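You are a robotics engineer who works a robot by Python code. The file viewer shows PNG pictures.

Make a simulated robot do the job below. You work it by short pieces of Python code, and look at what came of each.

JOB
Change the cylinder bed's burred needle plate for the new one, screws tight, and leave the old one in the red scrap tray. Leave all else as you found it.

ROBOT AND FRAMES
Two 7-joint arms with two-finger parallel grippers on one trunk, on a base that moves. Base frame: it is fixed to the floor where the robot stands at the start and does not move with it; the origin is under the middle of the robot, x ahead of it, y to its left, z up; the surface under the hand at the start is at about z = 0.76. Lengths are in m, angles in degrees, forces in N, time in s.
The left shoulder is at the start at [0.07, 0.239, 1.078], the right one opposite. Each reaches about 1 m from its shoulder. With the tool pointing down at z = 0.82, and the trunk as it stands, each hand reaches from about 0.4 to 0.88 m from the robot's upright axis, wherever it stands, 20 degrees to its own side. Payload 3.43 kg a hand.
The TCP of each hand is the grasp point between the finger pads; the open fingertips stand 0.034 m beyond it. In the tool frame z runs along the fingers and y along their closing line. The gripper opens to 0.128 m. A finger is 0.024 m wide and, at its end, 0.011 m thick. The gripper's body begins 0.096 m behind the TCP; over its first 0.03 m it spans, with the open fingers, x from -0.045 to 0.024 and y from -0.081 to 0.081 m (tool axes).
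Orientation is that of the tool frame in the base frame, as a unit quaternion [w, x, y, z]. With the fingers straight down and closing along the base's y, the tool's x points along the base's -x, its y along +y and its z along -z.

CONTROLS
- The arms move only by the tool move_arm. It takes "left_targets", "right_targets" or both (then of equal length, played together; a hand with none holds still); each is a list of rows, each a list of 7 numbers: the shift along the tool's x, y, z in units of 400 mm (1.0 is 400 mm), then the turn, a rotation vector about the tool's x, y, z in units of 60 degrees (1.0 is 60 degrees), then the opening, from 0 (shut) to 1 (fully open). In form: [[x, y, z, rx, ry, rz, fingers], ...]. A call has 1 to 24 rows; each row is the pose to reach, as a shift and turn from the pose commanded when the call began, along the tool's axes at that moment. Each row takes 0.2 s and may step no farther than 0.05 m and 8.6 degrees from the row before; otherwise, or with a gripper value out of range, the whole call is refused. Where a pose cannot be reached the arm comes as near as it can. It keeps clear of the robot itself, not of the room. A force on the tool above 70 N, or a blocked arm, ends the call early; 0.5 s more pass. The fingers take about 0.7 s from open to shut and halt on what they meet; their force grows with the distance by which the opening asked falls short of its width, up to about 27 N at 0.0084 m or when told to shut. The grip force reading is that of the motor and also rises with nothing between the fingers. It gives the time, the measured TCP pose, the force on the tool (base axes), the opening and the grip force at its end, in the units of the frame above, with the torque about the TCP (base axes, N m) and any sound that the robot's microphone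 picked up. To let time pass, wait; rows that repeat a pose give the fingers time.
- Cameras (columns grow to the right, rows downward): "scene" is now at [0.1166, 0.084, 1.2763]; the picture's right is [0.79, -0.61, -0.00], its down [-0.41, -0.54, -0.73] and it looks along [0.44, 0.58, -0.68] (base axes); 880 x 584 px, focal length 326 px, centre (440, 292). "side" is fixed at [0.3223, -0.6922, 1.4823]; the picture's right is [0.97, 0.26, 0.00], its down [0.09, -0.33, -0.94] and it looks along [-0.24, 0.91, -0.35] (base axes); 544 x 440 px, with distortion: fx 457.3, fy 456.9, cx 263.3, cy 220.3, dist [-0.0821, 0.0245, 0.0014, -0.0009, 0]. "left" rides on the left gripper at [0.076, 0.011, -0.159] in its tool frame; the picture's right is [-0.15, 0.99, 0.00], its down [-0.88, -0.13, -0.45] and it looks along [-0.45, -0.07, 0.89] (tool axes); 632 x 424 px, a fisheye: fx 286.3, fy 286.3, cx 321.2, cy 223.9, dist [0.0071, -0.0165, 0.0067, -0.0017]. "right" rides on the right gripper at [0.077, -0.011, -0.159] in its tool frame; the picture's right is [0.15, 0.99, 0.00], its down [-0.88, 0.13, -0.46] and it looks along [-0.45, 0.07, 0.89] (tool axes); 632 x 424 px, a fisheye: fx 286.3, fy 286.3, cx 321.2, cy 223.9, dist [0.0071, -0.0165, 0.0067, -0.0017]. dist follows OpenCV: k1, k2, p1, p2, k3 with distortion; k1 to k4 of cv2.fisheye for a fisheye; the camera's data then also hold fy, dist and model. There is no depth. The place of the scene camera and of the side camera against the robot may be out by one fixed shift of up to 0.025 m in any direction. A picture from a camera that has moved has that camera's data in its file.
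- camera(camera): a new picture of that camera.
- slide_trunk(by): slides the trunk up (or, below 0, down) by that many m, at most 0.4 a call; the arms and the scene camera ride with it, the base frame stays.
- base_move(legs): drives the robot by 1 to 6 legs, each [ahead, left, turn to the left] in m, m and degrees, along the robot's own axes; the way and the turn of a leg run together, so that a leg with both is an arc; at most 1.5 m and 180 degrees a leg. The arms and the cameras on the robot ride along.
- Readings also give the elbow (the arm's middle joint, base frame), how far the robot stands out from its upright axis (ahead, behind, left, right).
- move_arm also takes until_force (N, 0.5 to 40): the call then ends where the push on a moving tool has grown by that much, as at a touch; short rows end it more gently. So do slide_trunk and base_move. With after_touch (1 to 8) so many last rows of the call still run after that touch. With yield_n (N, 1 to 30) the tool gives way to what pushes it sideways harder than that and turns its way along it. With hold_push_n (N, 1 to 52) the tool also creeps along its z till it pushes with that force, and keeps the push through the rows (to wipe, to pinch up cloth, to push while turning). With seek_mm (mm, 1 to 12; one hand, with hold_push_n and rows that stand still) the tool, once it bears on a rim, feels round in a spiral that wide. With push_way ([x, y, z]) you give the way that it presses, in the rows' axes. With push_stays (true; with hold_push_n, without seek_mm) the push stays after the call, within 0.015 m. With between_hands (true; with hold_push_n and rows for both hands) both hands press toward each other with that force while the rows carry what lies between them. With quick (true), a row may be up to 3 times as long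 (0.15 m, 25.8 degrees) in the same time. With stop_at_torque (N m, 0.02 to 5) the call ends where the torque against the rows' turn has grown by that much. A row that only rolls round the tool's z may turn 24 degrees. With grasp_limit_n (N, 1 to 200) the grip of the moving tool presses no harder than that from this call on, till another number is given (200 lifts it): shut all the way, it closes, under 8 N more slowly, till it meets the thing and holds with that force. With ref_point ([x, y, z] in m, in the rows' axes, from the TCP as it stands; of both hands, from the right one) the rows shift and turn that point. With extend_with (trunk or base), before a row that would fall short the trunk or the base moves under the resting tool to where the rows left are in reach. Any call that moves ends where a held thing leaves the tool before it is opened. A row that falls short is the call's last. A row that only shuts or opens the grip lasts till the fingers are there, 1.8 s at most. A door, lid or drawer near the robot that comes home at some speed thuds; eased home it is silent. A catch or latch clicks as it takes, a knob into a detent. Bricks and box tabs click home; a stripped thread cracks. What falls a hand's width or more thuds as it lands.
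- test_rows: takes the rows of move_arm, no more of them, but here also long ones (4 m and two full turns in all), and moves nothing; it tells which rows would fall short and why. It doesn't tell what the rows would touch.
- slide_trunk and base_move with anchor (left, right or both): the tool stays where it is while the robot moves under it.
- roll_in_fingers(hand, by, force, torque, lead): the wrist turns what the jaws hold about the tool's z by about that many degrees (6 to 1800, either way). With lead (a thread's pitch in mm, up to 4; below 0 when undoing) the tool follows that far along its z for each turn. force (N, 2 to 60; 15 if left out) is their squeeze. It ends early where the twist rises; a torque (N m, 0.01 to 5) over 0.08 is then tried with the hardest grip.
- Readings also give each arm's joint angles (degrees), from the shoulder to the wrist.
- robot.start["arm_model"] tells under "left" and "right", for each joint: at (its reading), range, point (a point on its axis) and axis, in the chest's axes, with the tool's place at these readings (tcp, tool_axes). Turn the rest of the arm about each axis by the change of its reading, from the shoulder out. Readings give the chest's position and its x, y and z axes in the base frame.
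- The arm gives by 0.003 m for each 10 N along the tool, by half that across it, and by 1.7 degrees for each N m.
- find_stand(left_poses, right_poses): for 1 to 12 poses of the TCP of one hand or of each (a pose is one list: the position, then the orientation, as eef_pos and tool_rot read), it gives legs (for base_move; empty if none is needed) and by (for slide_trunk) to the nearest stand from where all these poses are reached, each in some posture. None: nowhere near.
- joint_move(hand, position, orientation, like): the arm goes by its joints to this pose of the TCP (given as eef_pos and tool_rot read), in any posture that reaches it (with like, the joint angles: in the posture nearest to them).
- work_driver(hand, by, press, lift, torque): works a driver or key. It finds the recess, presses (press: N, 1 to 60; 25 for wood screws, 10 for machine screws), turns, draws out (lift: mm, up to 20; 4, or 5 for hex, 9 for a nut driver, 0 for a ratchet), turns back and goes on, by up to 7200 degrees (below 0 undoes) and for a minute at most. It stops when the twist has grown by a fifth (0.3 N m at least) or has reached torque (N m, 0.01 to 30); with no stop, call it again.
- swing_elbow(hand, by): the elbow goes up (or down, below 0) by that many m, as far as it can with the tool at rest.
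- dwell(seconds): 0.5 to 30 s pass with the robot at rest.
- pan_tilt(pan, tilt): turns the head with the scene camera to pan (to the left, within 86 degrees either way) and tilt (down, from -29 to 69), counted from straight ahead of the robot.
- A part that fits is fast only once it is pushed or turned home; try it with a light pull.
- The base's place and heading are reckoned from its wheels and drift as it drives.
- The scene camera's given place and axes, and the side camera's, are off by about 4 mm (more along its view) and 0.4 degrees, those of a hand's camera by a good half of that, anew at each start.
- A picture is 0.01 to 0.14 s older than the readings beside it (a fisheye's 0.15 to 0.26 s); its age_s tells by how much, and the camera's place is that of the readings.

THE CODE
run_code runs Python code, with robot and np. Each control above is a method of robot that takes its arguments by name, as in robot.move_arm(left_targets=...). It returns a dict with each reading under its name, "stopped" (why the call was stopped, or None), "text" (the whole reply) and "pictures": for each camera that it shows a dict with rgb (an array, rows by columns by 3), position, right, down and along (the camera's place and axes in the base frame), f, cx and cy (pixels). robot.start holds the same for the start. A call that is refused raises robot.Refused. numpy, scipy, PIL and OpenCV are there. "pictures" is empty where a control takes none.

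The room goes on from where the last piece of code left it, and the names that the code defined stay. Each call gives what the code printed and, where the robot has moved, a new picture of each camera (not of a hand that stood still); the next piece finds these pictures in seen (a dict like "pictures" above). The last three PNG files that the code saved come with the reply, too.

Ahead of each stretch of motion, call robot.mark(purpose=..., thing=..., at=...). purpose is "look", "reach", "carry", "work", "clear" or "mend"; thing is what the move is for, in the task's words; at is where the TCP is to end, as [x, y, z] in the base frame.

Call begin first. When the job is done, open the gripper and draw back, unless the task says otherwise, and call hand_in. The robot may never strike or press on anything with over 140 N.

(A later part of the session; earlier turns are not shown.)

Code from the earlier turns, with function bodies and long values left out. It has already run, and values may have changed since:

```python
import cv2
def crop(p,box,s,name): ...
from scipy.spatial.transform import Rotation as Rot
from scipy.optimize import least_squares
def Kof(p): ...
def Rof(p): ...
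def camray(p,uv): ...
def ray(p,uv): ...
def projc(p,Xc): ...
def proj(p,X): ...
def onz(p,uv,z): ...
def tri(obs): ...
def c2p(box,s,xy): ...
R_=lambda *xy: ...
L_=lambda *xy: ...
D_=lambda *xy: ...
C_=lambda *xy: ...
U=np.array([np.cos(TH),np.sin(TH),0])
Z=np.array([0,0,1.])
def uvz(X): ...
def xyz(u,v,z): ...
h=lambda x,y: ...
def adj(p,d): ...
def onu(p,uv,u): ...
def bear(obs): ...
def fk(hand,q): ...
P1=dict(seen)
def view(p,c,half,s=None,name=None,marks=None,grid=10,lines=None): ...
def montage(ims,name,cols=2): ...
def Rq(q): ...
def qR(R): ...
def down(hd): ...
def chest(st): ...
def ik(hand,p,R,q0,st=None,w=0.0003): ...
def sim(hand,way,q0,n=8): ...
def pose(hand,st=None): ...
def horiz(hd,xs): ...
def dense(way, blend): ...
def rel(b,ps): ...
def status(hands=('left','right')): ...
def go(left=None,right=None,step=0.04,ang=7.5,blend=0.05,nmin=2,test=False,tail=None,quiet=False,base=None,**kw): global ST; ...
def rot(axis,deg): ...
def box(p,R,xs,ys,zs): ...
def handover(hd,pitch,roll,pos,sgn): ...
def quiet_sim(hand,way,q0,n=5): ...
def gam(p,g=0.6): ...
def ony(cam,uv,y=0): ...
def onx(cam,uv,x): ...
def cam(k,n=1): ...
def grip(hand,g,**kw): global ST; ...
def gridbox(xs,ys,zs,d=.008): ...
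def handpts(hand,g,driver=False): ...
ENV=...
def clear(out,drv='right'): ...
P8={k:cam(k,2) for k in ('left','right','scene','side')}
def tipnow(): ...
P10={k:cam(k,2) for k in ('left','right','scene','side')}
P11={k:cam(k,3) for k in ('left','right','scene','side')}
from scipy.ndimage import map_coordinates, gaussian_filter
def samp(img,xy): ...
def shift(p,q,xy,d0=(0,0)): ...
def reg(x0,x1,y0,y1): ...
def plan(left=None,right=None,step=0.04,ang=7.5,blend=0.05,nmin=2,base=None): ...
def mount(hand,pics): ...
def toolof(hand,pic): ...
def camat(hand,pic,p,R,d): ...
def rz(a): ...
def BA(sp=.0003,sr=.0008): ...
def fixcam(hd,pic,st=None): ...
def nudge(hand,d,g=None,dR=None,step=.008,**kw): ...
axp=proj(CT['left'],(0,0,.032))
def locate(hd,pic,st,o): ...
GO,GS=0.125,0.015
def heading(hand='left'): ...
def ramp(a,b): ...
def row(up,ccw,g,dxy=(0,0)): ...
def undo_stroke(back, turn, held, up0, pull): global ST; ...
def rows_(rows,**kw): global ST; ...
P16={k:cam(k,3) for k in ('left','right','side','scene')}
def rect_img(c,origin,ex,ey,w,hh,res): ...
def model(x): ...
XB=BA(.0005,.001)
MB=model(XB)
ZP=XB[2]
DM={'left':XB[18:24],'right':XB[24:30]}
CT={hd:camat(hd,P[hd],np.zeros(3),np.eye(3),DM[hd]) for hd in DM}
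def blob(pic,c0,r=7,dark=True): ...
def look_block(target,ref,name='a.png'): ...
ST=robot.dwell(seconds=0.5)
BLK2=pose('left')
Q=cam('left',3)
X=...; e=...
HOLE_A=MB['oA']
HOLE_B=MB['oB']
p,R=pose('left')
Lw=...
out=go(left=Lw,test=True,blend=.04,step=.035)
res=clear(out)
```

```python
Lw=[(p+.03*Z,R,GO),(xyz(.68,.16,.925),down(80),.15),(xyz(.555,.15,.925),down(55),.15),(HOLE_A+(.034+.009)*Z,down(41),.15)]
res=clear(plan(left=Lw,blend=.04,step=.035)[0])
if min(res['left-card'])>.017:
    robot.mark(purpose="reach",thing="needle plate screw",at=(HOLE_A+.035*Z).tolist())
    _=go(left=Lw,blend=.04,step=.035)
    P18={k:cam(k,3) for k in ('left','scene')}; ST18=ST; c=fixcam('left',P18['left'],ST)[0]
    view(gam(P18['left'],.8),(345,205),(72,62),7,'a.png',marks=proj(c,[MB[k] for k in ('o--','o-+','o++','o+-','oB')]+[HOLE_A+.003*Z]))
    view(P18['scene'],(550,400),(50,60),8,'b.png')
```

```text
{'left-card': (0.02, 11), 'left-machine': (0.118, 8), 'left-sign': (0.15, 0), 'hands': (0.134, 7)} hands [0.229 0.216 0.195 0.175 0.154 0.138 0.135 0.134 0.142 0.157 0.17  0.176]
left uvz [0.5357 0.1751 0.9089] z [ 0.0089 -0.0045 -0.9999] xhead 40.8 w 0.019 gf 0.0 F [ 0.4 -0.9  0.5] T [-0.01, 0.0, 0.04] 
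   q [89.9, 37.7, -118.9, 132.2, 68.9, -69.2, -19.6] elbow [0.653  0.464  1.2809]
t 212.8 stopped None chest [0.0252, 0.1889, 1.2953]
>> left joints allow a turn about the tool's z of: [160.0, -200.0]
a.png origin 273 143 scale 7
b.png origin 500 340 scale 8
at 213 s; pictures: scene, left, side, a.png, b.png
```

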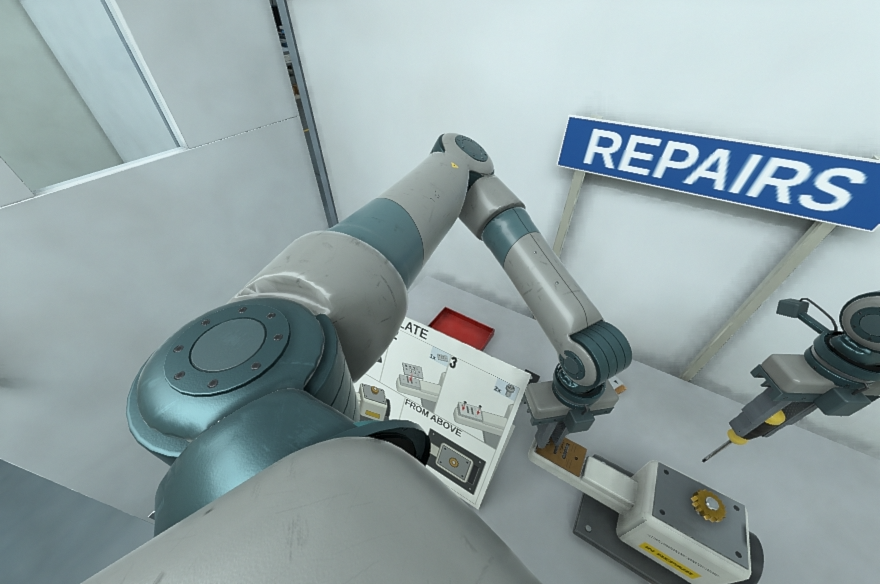

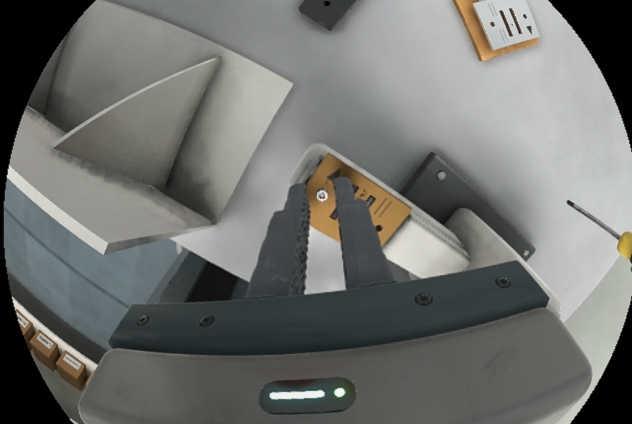

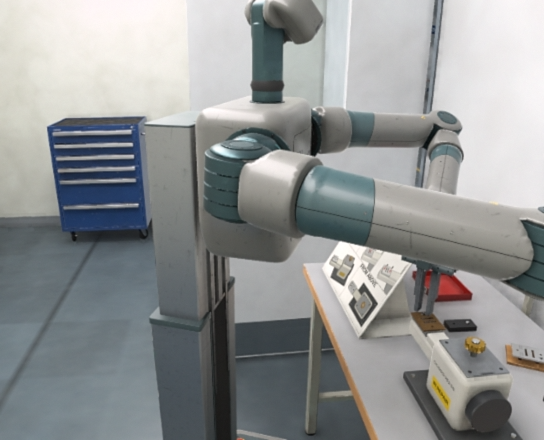

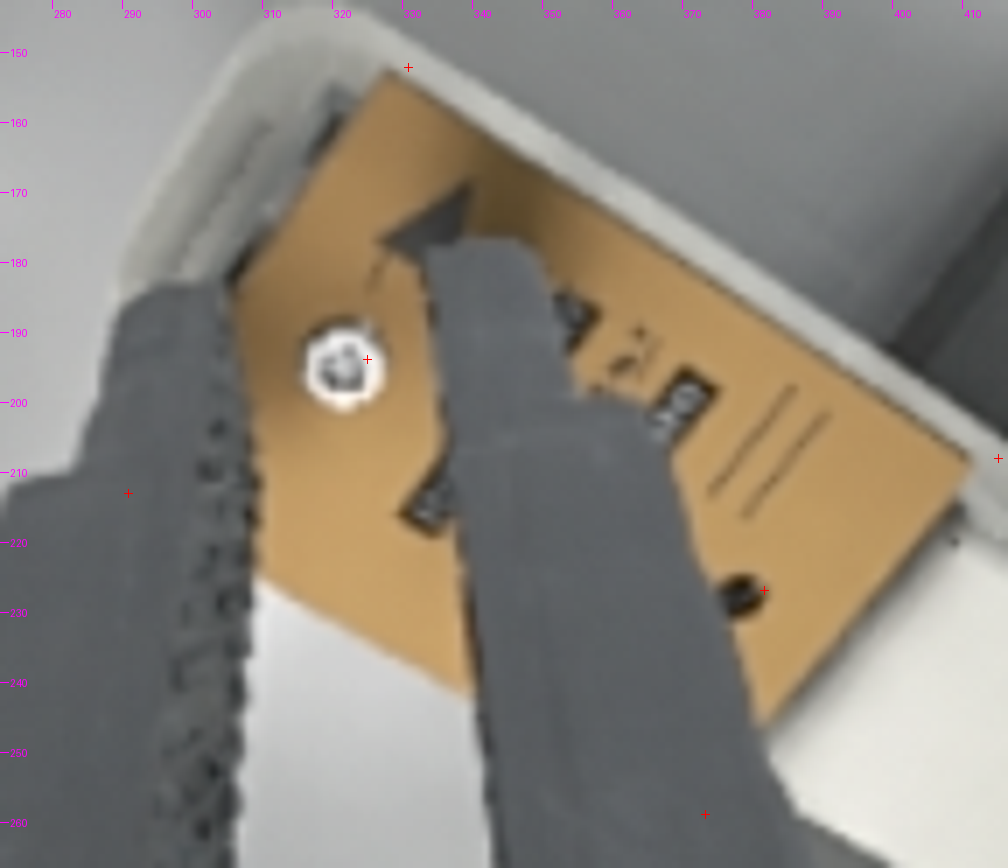

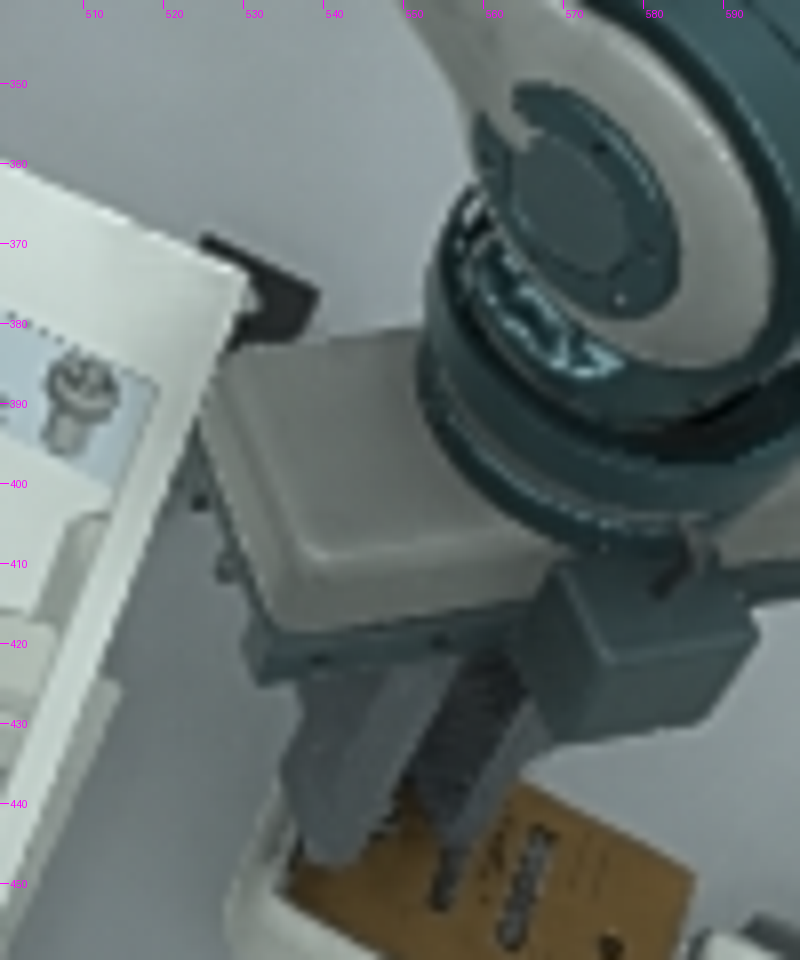

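```python
c,p,R=locate('left',P18['left'],ST,{'o++':(327.7,152.3),'o+-':(411.3,208.8),'oB':(378.2,227.6)})
hA=onz(c,(321.7,194.8),ZP+.0031); ft=p+.034*R[:,2]; print(uvz(hA),uvz(hA-ft),uvz(R[:,2]))
d=hA-ft; d[2]=ZP+.0010-ft[2]
ax_=np.cross(R[:,2],-Z)*.7; dR=Rot.from_rotvec(ax_).as_matrix()
_=nudge('left',d-(dR@R[:,2]-R[:,2])*.034,g=GO,dR=dR)
P19={'left':cam('left',3)}; c=fixcam('left',P19['left'],ST)[0]
view(gam(P19['left'],.8),(350,205),(72,62),7,'a.png',marks=axp)
```

```text
tips [0.5378 0.1737 0.8758] corr [ 0.0018 -0.0019  0.0006] rms 1.24
[0.5371 0.1727 0.8715] [-0.0007 -0.001  -0.0043] [ 0.0087 -0.0028 -1.    ]
left uvz [0.5358 0.1737 0.9039] z [ 0.0029  0.0066 -1.    ] xhead 40.7 w 0.0163 gf 0.0 F [ 0.2 -0.1 -0.2] T [0.01, 0.0, 0.01] 
   q [89.3, 37.1, -119.1, 131.3, 69.0, -69.1, -19.8] elbow [0.6562 0.4585 1.274 ]
t 213.6 stopped None chest [0.0253, 0.1887, 1.2953]
>> left joints allow a turn about the tool's z of: [160.0, -200.0]
a.png origin 278 143 scale 7
at 214 s; pictures: scene, left, side, a.png
```

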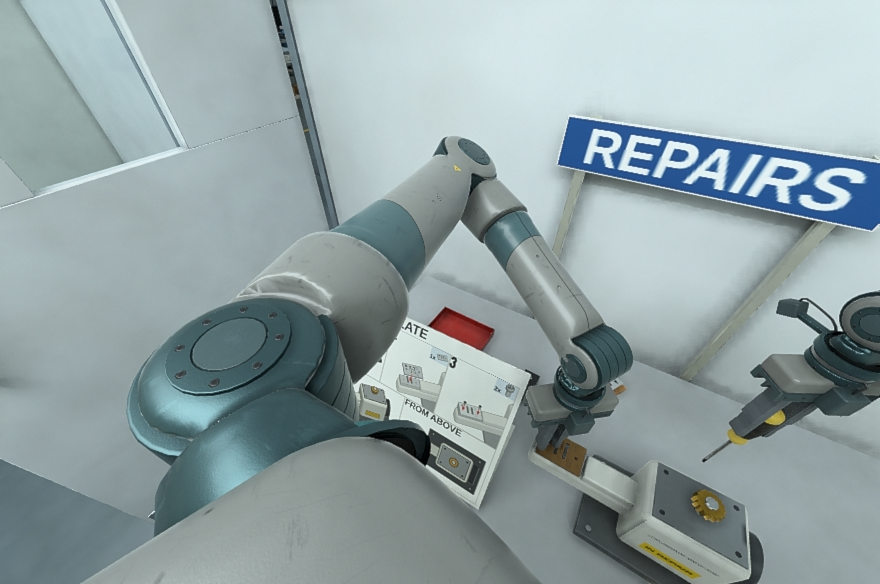

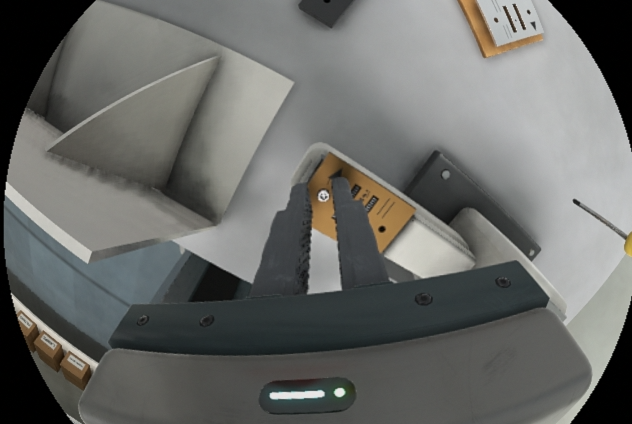

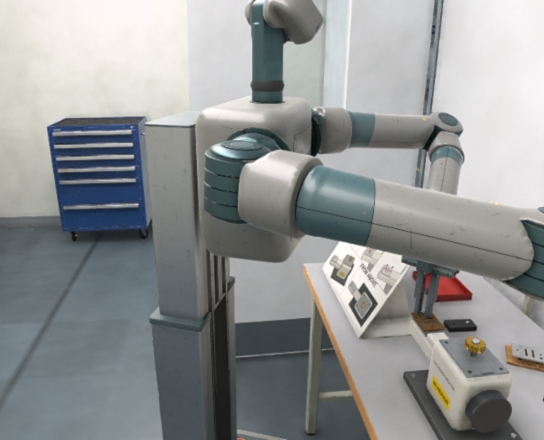

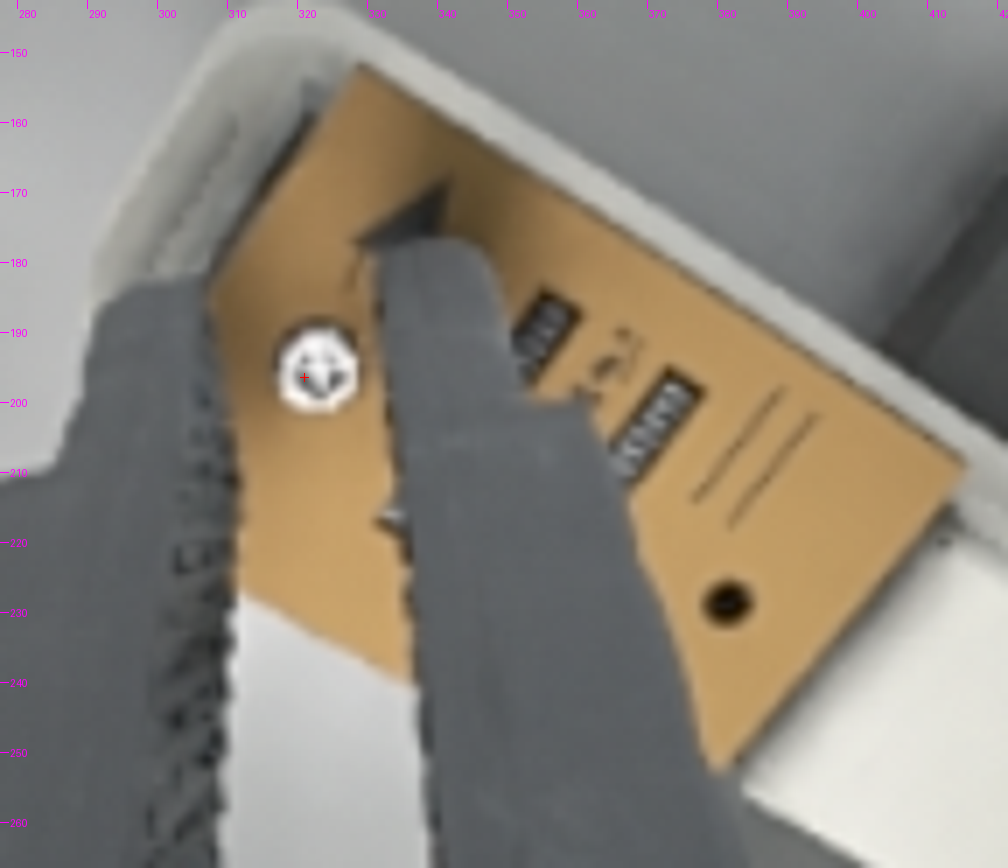

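```python
def stroke(back,turn,held,up0,pull=0,dxy=(0,0),settle=0,**kw):
    r_=lambda u,a,g: row(u,a,g,dxy); rows=[]
    if held and abs(up0)>.001: rows+=[r_(up0,0,GS),r_(up0,0,GO)]
    elif held: rows+=[row(0,0,GO),r_(up0,0,GO)]
    elif up0 or np.any(dxy): rows+=[r_(up0,0,GO)]
    if back: rows+=[r_(up0,a,GO) for a in ramp(0,-back)]
    rows+=[r_(up0,-back,GS)]+[r_(up0,a,GS) for a in ramp(-back,turn-back)]
    rows+=[r_(up0+pull,turn-back,GS)]*(4 if pull else settle)
    rows_(rows,**kw)
def fcorr(gain=.5):
    F=pose('left')[1].T@np.array(ST.get('left_mean force',ST['left_force'])); d=F[:2]*.00015*gain
    return tuple(d) if np.linalg.norm(F[:2])>2 else (0,0)
robot.mark(purpose="work",thing="needle plate screw",at=(HOLE_A+.038*Z).tolist())
TA=382; ims=[]
stroke(0,93,False,0,dxy=(.00025,.0008)); TA+=93; ims.append(view(gam(cam('left'),.7),(321,196),16,10,marks=axp))
for i in range(3):
    if ST['stopped'] or ST['left_width']<.006 or ST['left_elbow'][2]<1.17 or np.linalg.norm(ST['left_force'])>12: break
    stroke(93,93,True,.0002,dxy=fcorr()); TA+=93; ims.append(view(gam(cam('left'),.7),(321,196),16,10,marks=axp))
montage(ims,'a.png',4); print(TA)
```

```text
tcp [0.5367 0.1722 0.9034] hd 134 w 0.008 gf 26.9 F [ 2.5 -1.4  0.7] T [0.01, -0.12, -0.03] elb z 1.2271 None t 215.7 []
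tcp [0.5379 0.1733 0.9041] hd 134 w 0.0079 gf 26.9 F [ 2.4 -0.4  0.1] T [-0.02, -0.11, -0.02] elb z 1.2262 None t 219.4 []
tcp [0.5377 0.1726 0.9041] hd 134 w 0.0079 gf 27.4 F [ 1.4  2.9 -0.1] T [0.1, 0.02, 0.02] elb z 1.2259 None t 223.1 []
tcp [0.5381 0.1725 0.9045] hd 134 w 0.0079 gf 27.1 F [ 0.2 -0.3 -0.4] T [0.01, -0.07, 0.0] elb z 1.2271 None t 226.8 []
754
at 227 s; pictures: scene, left, side, a.png
```

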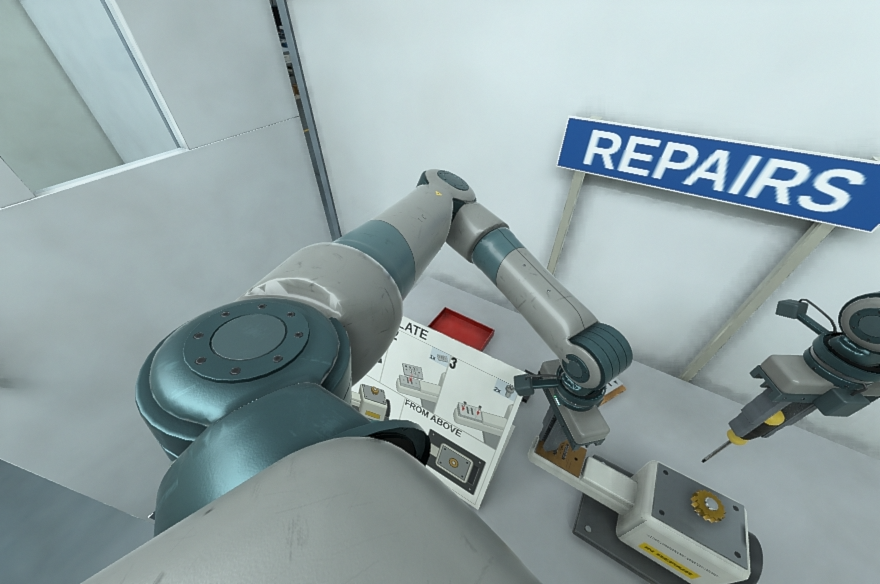

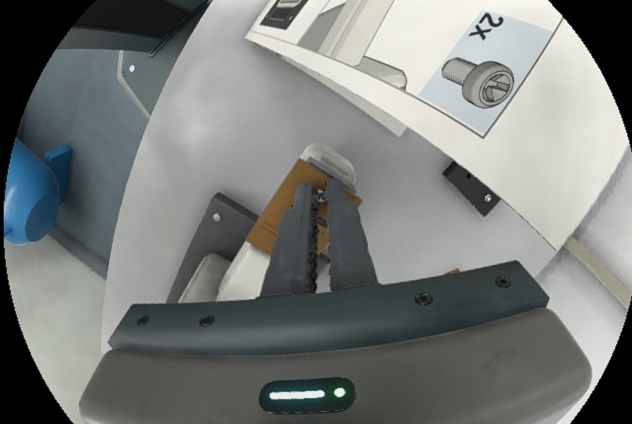

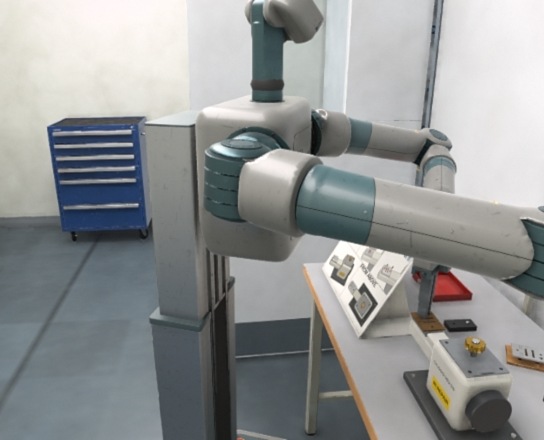

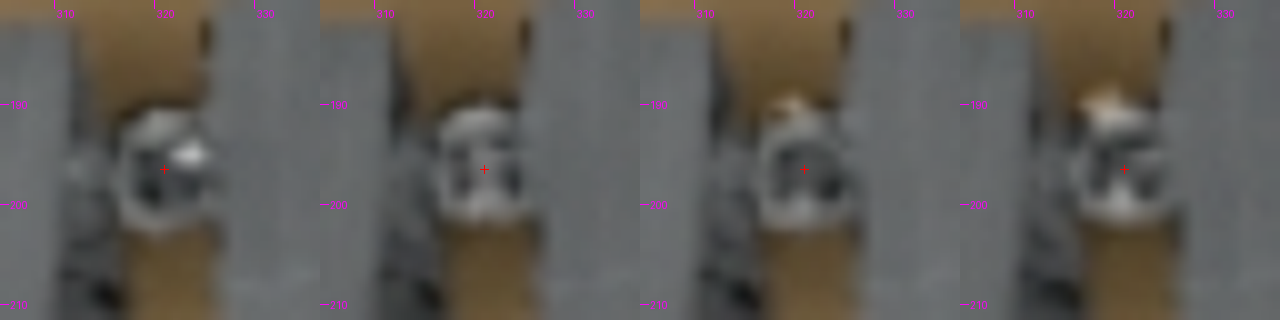

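```python
up=0
for i in range(14):
    if ST['stopped'] or ST['left_width']<.006 or ST['left_elbow'][2]<1.17 or np.linalg.norm(ST['left_force'])>14: print('halt'); break
    pull=.0032 if TA+93>1650 else 0
    stroke(93,93,True,.0002-up,pull=pull,dxy=fcorr()); TA+=93; up=pull
    if pull and ST['left_mean force'][2]>-1.5: break
print(TA); Q=cam('left',2); view(gam(Q,.7),(321,196),30,12,'a.png',marks=axp)
```

```text
tcp [0.5376 0.1728 0.9045] hd 134 w 0.0079 gf 27.0 F [-0.8  0.4 -0.2] T [0.03, 0.03, -0.05] elb z 1.2249 None t 230.5 []
tcp [0.5381 0.1723 0.9045] hd 134 w 0.0079 gf 27.3 F [ 1.1 -1.2  0.7] T [-0.04, -0.05, 0.01] elb z 1.2262 None t 234.2 []
tcp [0.5371 0.1729 0.9059] hd 134 w 0.0079 gf 27.1 F [2.9 0.6 0.5] T [0.05, -0.07, -0.01] elb z 1.2262 None t 237.9 []
tcp [0.5372 0.1729 0.906 ] hd 134 w 0.0076 gf 27.0 F [ 0.4 -0.6  0. ] T [0.0, 0.0, -0.02] elb z 1.2261 None t 241.6 []
tcp [0.537  0.1729 0.9059] hd 134 w 0.0076 gf 27.5 F [-1.6  1.8  0.7] T [-0.01, 0.08, -0.03] elb z 1.2308 None t 245.3 []
tcp [0.5371 0.1729 0.9064] hd 134 w 0.0076 gf 26.5 F [ 0.  -0.5  0.2] T [-0.01, -0.01, -0.02] elb z 1.2292 None t 248.8 []
tcp [0.5374 0.1736 0.9054] hd 134 w 0.0078 gf 27.2 F [ 0.2 -2.3 -0.2] T [-0.02, -0.06, -0.01] elb z 1.2292 None t 252.3 []
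tcp [0.5375 0.1734 0.9055] hd 134 w 0.0078 gf 27.4 F [2.5 1.  1.8] T [0.01, 0.0, 0.01] elb z 1.2283 None t 256.0 []
tcp [0.5375 0.1725 0.9065] hd 134 w 0.0078 gf 27.3 F [1.  2.4 0.2] T [0.06, 0.06, 0.0] elb z 1.2262 None t 259.8 []
tcp [0.5374 0.1734 0.9064] hd 134 w 0.0078 gf 26.9 F [-2.   0.6 -5.8] T [0.01, 0.06, 0.02] elb z 1.2262 None t 263.7 []
tcp [0.5372 0.1739 0.9092] hd 133 w 0.0081 gf 27.1 F [ 0.4 -0.8 -0.1] T [-0.03, 0.01, -0.01] elb z 1.2312 None t 267.6 []
1777
a.png origin 291 166 scale 12
at 268 s; pictures: scene, left, side, a.png
```

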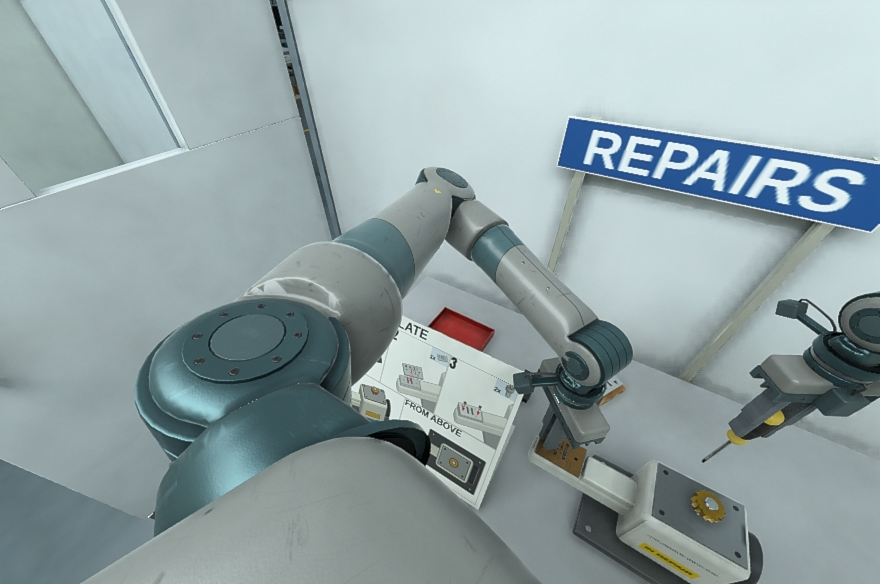

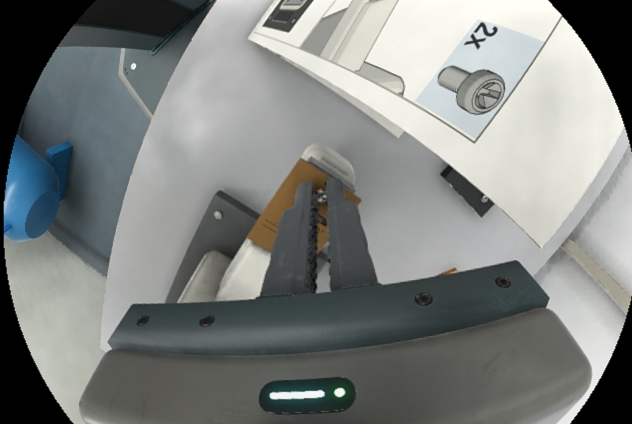

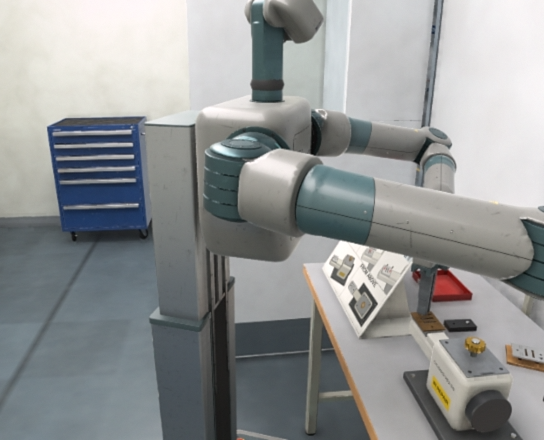

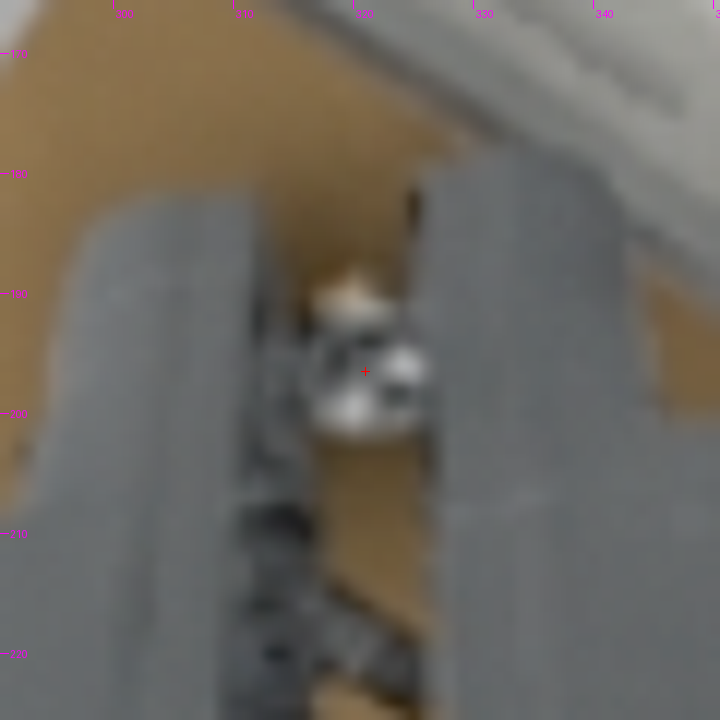

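```python
robot.mark(purpose="carry",thing="needle plate screw",at=(MB['h1']+.035*Z).tolist())
rows_([row(z_,0,GS) for z_ in (.002,.005,.009,.013)],until_force=5)
if not ST['stopped'] and ST['left_width']>.006:
    p,R=pose('left')
    Lw=[(p+xyz(.025,-.015,.012),down(115),GS),(xyz(.675,.165,.925),down(100),GS),(MB['h1']+(.034+.04)*Z,down(90),GS),(MB['h1']+(.034+.0135)*Z,down(90),GS)]
    res=clear(plan(left=Lw,blend=.04,step=.035)[0]); print(np.round(res['left-card'],3))
    if min(res['left-card'])>.017:
        _=go(left=Lw,blend=.04,step=.035)
        P20={'left':cam('left',4)}; c=fixcam('left',P20['left'],ST)[0]
        view(gam(P20['left'],.5),(347,183),(65,40),9,'a.png',marks=proj(c,[MB[k] for k in ('h1','h2','b--','b-+','b++','b+-')]))
```

```text
tcp [0.5374 0.1735 0.923 ] hd 133 w 0.0081 gf 26.9 F [-0.3 -0.2  0.3] T [0.0, 0.02, 0.01] elb z 1.2387 None t 269.1 []
{'left-card': (0.024, 0), 'left-machine': (0.132, 2), 'left-sign': (0.186, 9), 'hands': (0.147, 4)} hands [0.19  0.182 0.17  0.156 0.147 0.15  0.173 0.2   0.226 0.239 0.239]
[0.024 0.039 0.055 0.055 0.068 0.073 0.065 0.06  0.067 0.078 0.082]
left uvz [0.6803 0.2626 0.8217] z [-0.0029  0.0077 -1.    ] xhead 90.6 w 0.0081 gf 26.9 F [ 0.2 -0.3 -0.2] T [-0.01, -0.02, 0.01] 
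   q [78.4, 50.1, -112.8, 107.6, 71.3, -63.0, -4.7] elbow [0.6165 0.5507 1.2252]
t 271.8 stopped None chest [0.0251, 0.19, 1.2957]
>> left joints allow a turn about the tool's z of: [170.0, -180.0]
a.png origin 282 143 scale 9
at 272 s; pictures: scene, left, side, a.png
```

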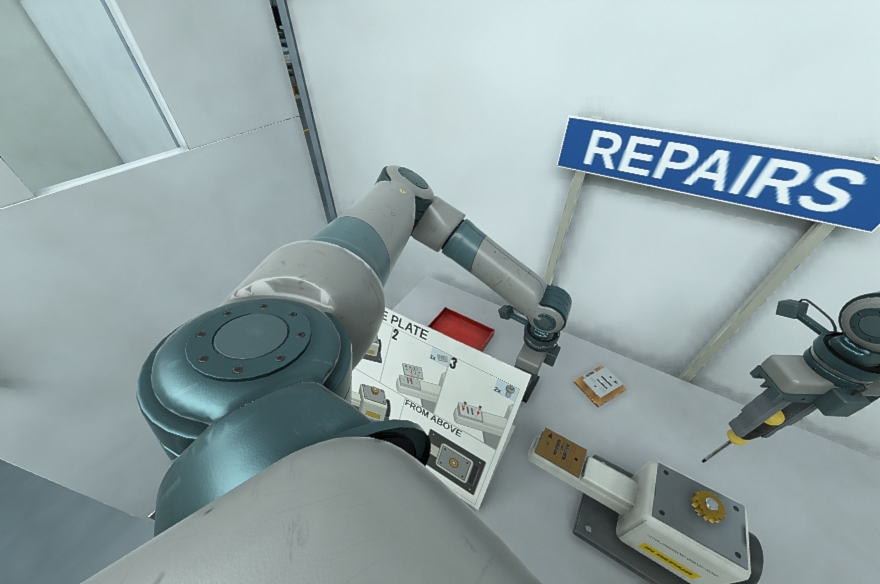

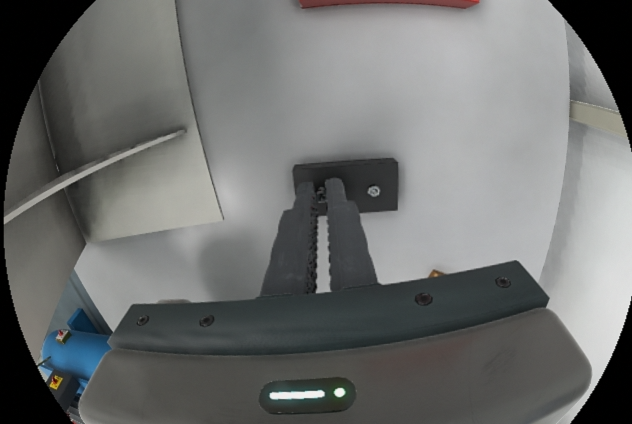

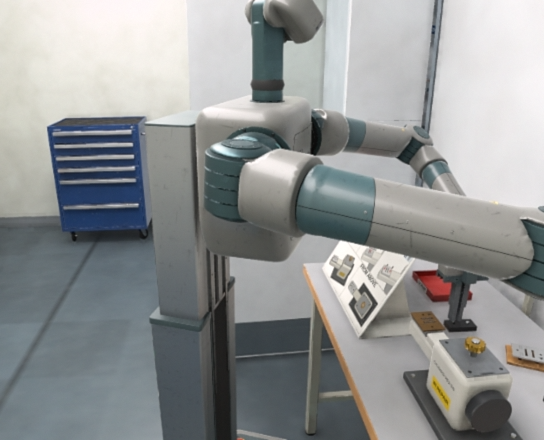

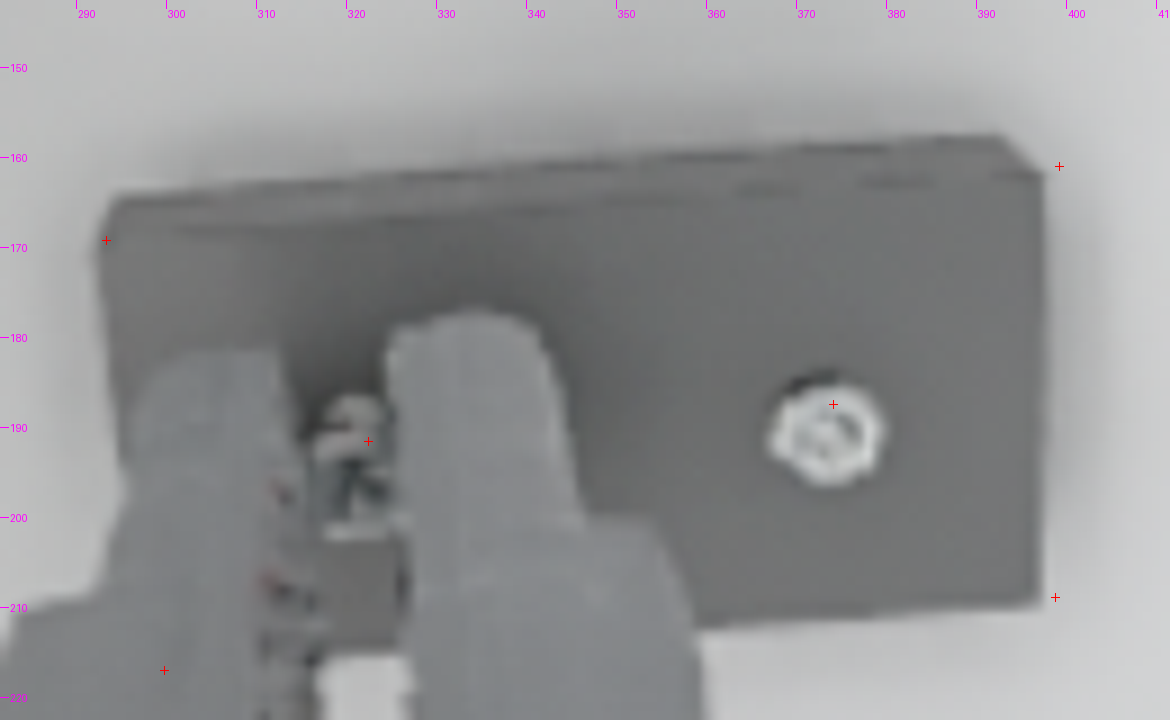

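```python
c,p,R=locate('left',P20['left'],ST,{'b-+':(292.2,169.3),'b++':(397.6,161.6),'b+-':(397.1,209.9)}); e=R.T@(MB['h1']-p); print(e)
MB['s2']=onz(c,blob(P20['left'],(373.3,190.8),r=9,dark=False),XB[15]+.0045); print(uvz(MB['s2']-MB['h2']))
def edgefit(hd,pic,st,segs,pol=None,wid=4,mask=True):
    # fit the tool pose to straight edges; segs: list of (X0,X1)
    c,p,R=fixcam(hd,pic,st); img=gaussian_filter(pic['rgb'].astype(float),(.6,.6,0)); w=st[hd+'_width']/2
    M=np.zeros(img.shape[:2],np.uint8)
    for s_ in (1,-1):
        for th,z0,z1 in ((.0125,-.01,.0345),(.017,-.1,-.007)):
            cv2.fillConvexPoly(M,cv2.convexHull(proj(CT[hd],[(x,s_*y,z) for x in (-.013,.013) for y in (w,w+th) for z in (z0,z1)]).round().astype(np.int32)),1)
    cv2.circle(M,(321,194),9,1,-1); M=cv2.dilate(M,np.ones((3,3),np.uint8)); e=np.zeros(6)
    cc=lambda e:camat(hd,pic,p+e[:3],Rot.from_rotvec(e[3:]).as_matrix()@R,DM[hd])
    for wd in (wid,2,1.5):
        Xs=[];N=[];Uv=[]
        for a,b in segs:
            for t in np.linspace(.08,.92,22):
                X=a+(b-a)*t; q,q2=proj(cc(e),[X,X+(b-a)*.01]); n=np.array([-(q2-q)[1],(q2-q)[0]]); n/=np.linalg.norm(n)
                s=np.arange(-wd-1,wd+1.01,.25); xy=q+s[:,None]*n
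                if xy.min()<2 or xy[:,0].max()>629 or xy[:,1].max()>280 or M[xy[:,1].round().astype(int),xy[:,0].round().astype(int)].any(): continue
                v=cv2.remap(img.astype(np.float32),xy[:,:1].astype(np.float32),xy[:,1:].astype(np.float32),cv2.INTER_CUBIC)[:,0]
                g=np.linalg.norm(v[8:]-v[:-8],axis=1); k=g.argmax()
                if g[k]<8 or k in (0,len(g)-1): continue
                o=.5*(g[k-1]-g[k+1])/(g[k-1]-2*g[k]+g[k+1]-1e-9); Xs.append(X);N.append(n);Uv.append(q+(s[k+4]+o*.25)*n)
        Xs,N,Uv=map(np.array,(Xs,N,Uv))
        r=least_squares(lambda e:np.r_[((proj(cc(e),Xs)-Uv)*N).sum(1)/.6,e[:3]/.001,e[3:]/.002],e,x_scale=.001,loss='soft_l1'); e=r.x
    R=Rot.from_rotvec(e[3:]).as_matrix()@R; p=p+e[:3]
    print('tips',uvz(p+.034*R[:,2]),'corr',uvz(e[:3]),'n',len(Xs),'rms px',(np.sqrt(np.mean(r.fun[:-6]**2))*.6).round(2)); return camat(hd,pic,p,R,DM[hd]),p,R
def look_block(target,name='a.png'):
    Q=cam('left',3); c,p,R=edgefit('left',Q,ST,[(MB['b--'],MB['b-+']),(MB['b--'],MB['b+-']),(MB['b+-'],MB['b++'])]); e=R.T@(MB[target]-p); print('hole in tool',e)
    view(gam(Q,.5),proj(c,(MB['h1']+MB['h2'])/2),(62,38),9,name,marks=proj(c,[MB[k] for k in ('h1','h2','b--','b-+','b++','b+-')])); return e
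e=look_block('h1')
rows_([row(-.0009*i,0,GS,(-.0017,.0001)) for i in range(0,11)],until_force=2.5); e=look_block('h1')
```

```text
tips [0.6818 0.2626 0.7885] corr [0.0012 0.0003 0.0004] rms 0.83
[-0.0026 -0.0004  0.0477]
[-0.0001 -0.0007  0.0045]
tips [0.6819 0.2626 0.7876] corr [ 0.0013  0.0003 -0.0004] n 35 rms px 0.17
hole in tool [-0.0025 -0.0005  0.0468]
a.png origin 285 152 scale 9
tcp [0.6813 0.2586 0.8141] hd 91 w 0.0081 gf 26.6 F [-0.  -0.1 -0.2] T [-0.03, -0.01, 0.04] elb z 1.2204 None t 274.3 []
tips [0.6818 0.2607 0.7795] corr [ 0.0011  0.0016 -0.0007] n 34 rms px 0.17
hole in tool [-0.0006 -0.0003  0.0387]
a.png origin 286 154 scale 9
at 274 s; pictures: scene, left, side, a.png
```

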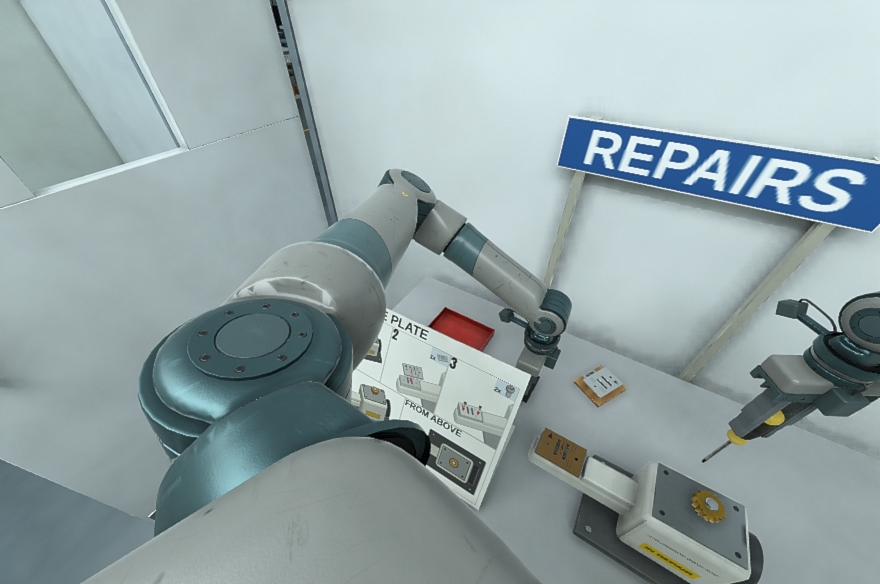

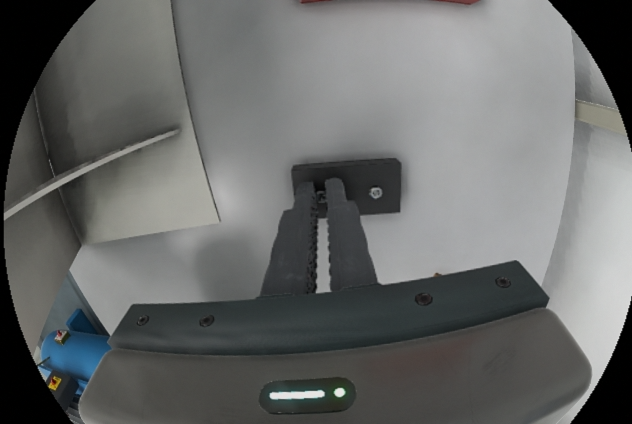

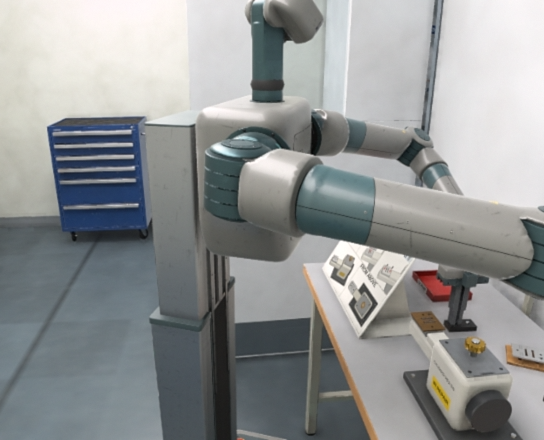

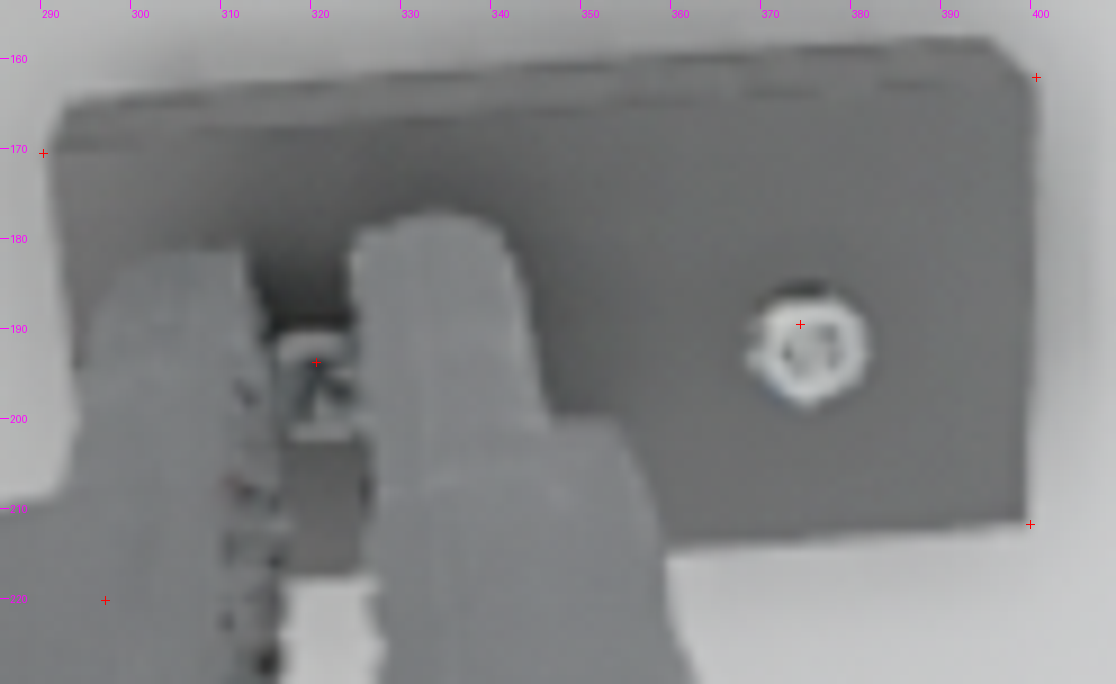

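```python
rows_([row(-.0009*i,0,GS,(-.0002,-.0001)) for i in (1,2,3)],until_force=3)
robot.mark(purpose="clear",thing="needle plate screw",at=(pose('left')[0]+.03*Z).tolist())
rows_([row(0,0,GO)]); BLK1=pose('left'); e=look_block('h1','b.png')
PC=(MB['oA']+MB['oB'])/2; p,R=pose('left')
Lw=[(p+.03*Z,R,GO),(xyz(.68,.15,.925),down(90),.35),(PC+(.034+.025)*Z+.01*U,down(90),.56),(PC+(.034+.008)*Z,down(90),.56)]
res=clear(plan(left=Lw,blend=.04,step=.035)[0])
if min(res['left-card'])>.02:
    robot.mark(purpose="reach",thing="burred needle plate",at=(PC+.0285*Z).tolist())
    _=go(left=Lw,blend=.04,step=.035)
    OSEG=[(MB['o--'],MB['o-+']),(MB['o-+'],MB['o++']),(MB['o++'],MB['o+-']),(MB['o+-'],MB['o--'])]
    P21={k:cam(k,3) for k in ('left','right','side')}; ST21=ST; c,p,R=edgefit('left',P21['left'],ST,OSEG); print(R.T@(PC-p),uvz(R[:,0]),uvz(R[:,2]))
    view(gam(P21['left'],.8),(321,192),(66,66),7,'a.png',marks=proj(c,[MB[k] for k in ('o--','o-+','o++','o+-','oB','oA')]))
    view(gam(P21['right'],.8),(96,152),(38,42),10,'c.png')
```

```text
tcp [0.68   0.2605 0.8131] hd 91 w 0.0081 gf 27.2 F [-1.  -0.1 -0.6] T [0.0, 0.0, 0.05] elb z 1.2194 None t 275.1 []
tcp [0.6805 0.2585 0.8115] hd 90 w 0.0158 gf 0.0 F [-0.1 -0.1 -0. ] T [0.03, 0.04, 0.01] elb z 1.2194 None t 275.7 []
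tips [0.6818 0.2598 0.7766] corr [ 0.0015  0.0018 -0.001 ] n 35 rms px 0.17
hole in tool [ 0.0003 -0.0004  0.0359]
b.png origin 286 154 scale 9
{'left-card': (0.033, 9), 'left-machine': (0.122, 9), 'left-sign': (0.187, 0), 'hands': (0.13, 5)} hands [0.236 0.219 0.193 0.165 0.139 0.13  0.137 0.149 0.163 0.168]
left uvz [0.5363 0.1458 0.9092] z [ 0.0044  0.0006 -1.    ] xhead 90.2 w 0.0717 gf 0.0 F [-0.9 -0.2 -0.5] T [-0.03, -0.02, 0.01] 
   q [83.2, 35.7, -109.7, 128.8, 70.0, -75.6, 28.0] elbow [0.655  0.4477 1.2439]
t 278.4 stopped None chest [0.0233, 0.1887, 1.2975]
>> left joints allow a turn about the tool's z of: [210.0, -150.0]
tips [0.539  0.1441 0.8731] corr [ 0.0026 -0.0017 -0.0025] n 76 rms px 1.09
[ 0.0019 -0.0018  0.0387] [-0.0054  1.      0.0072] [ 0.0046  0.0073 -1.    ]
a.png origin 255 126 scale 7
c.png origin 58 110 scale 10
at 278 s; pictures: scene, left, side, b.png, a.png, c.png
```

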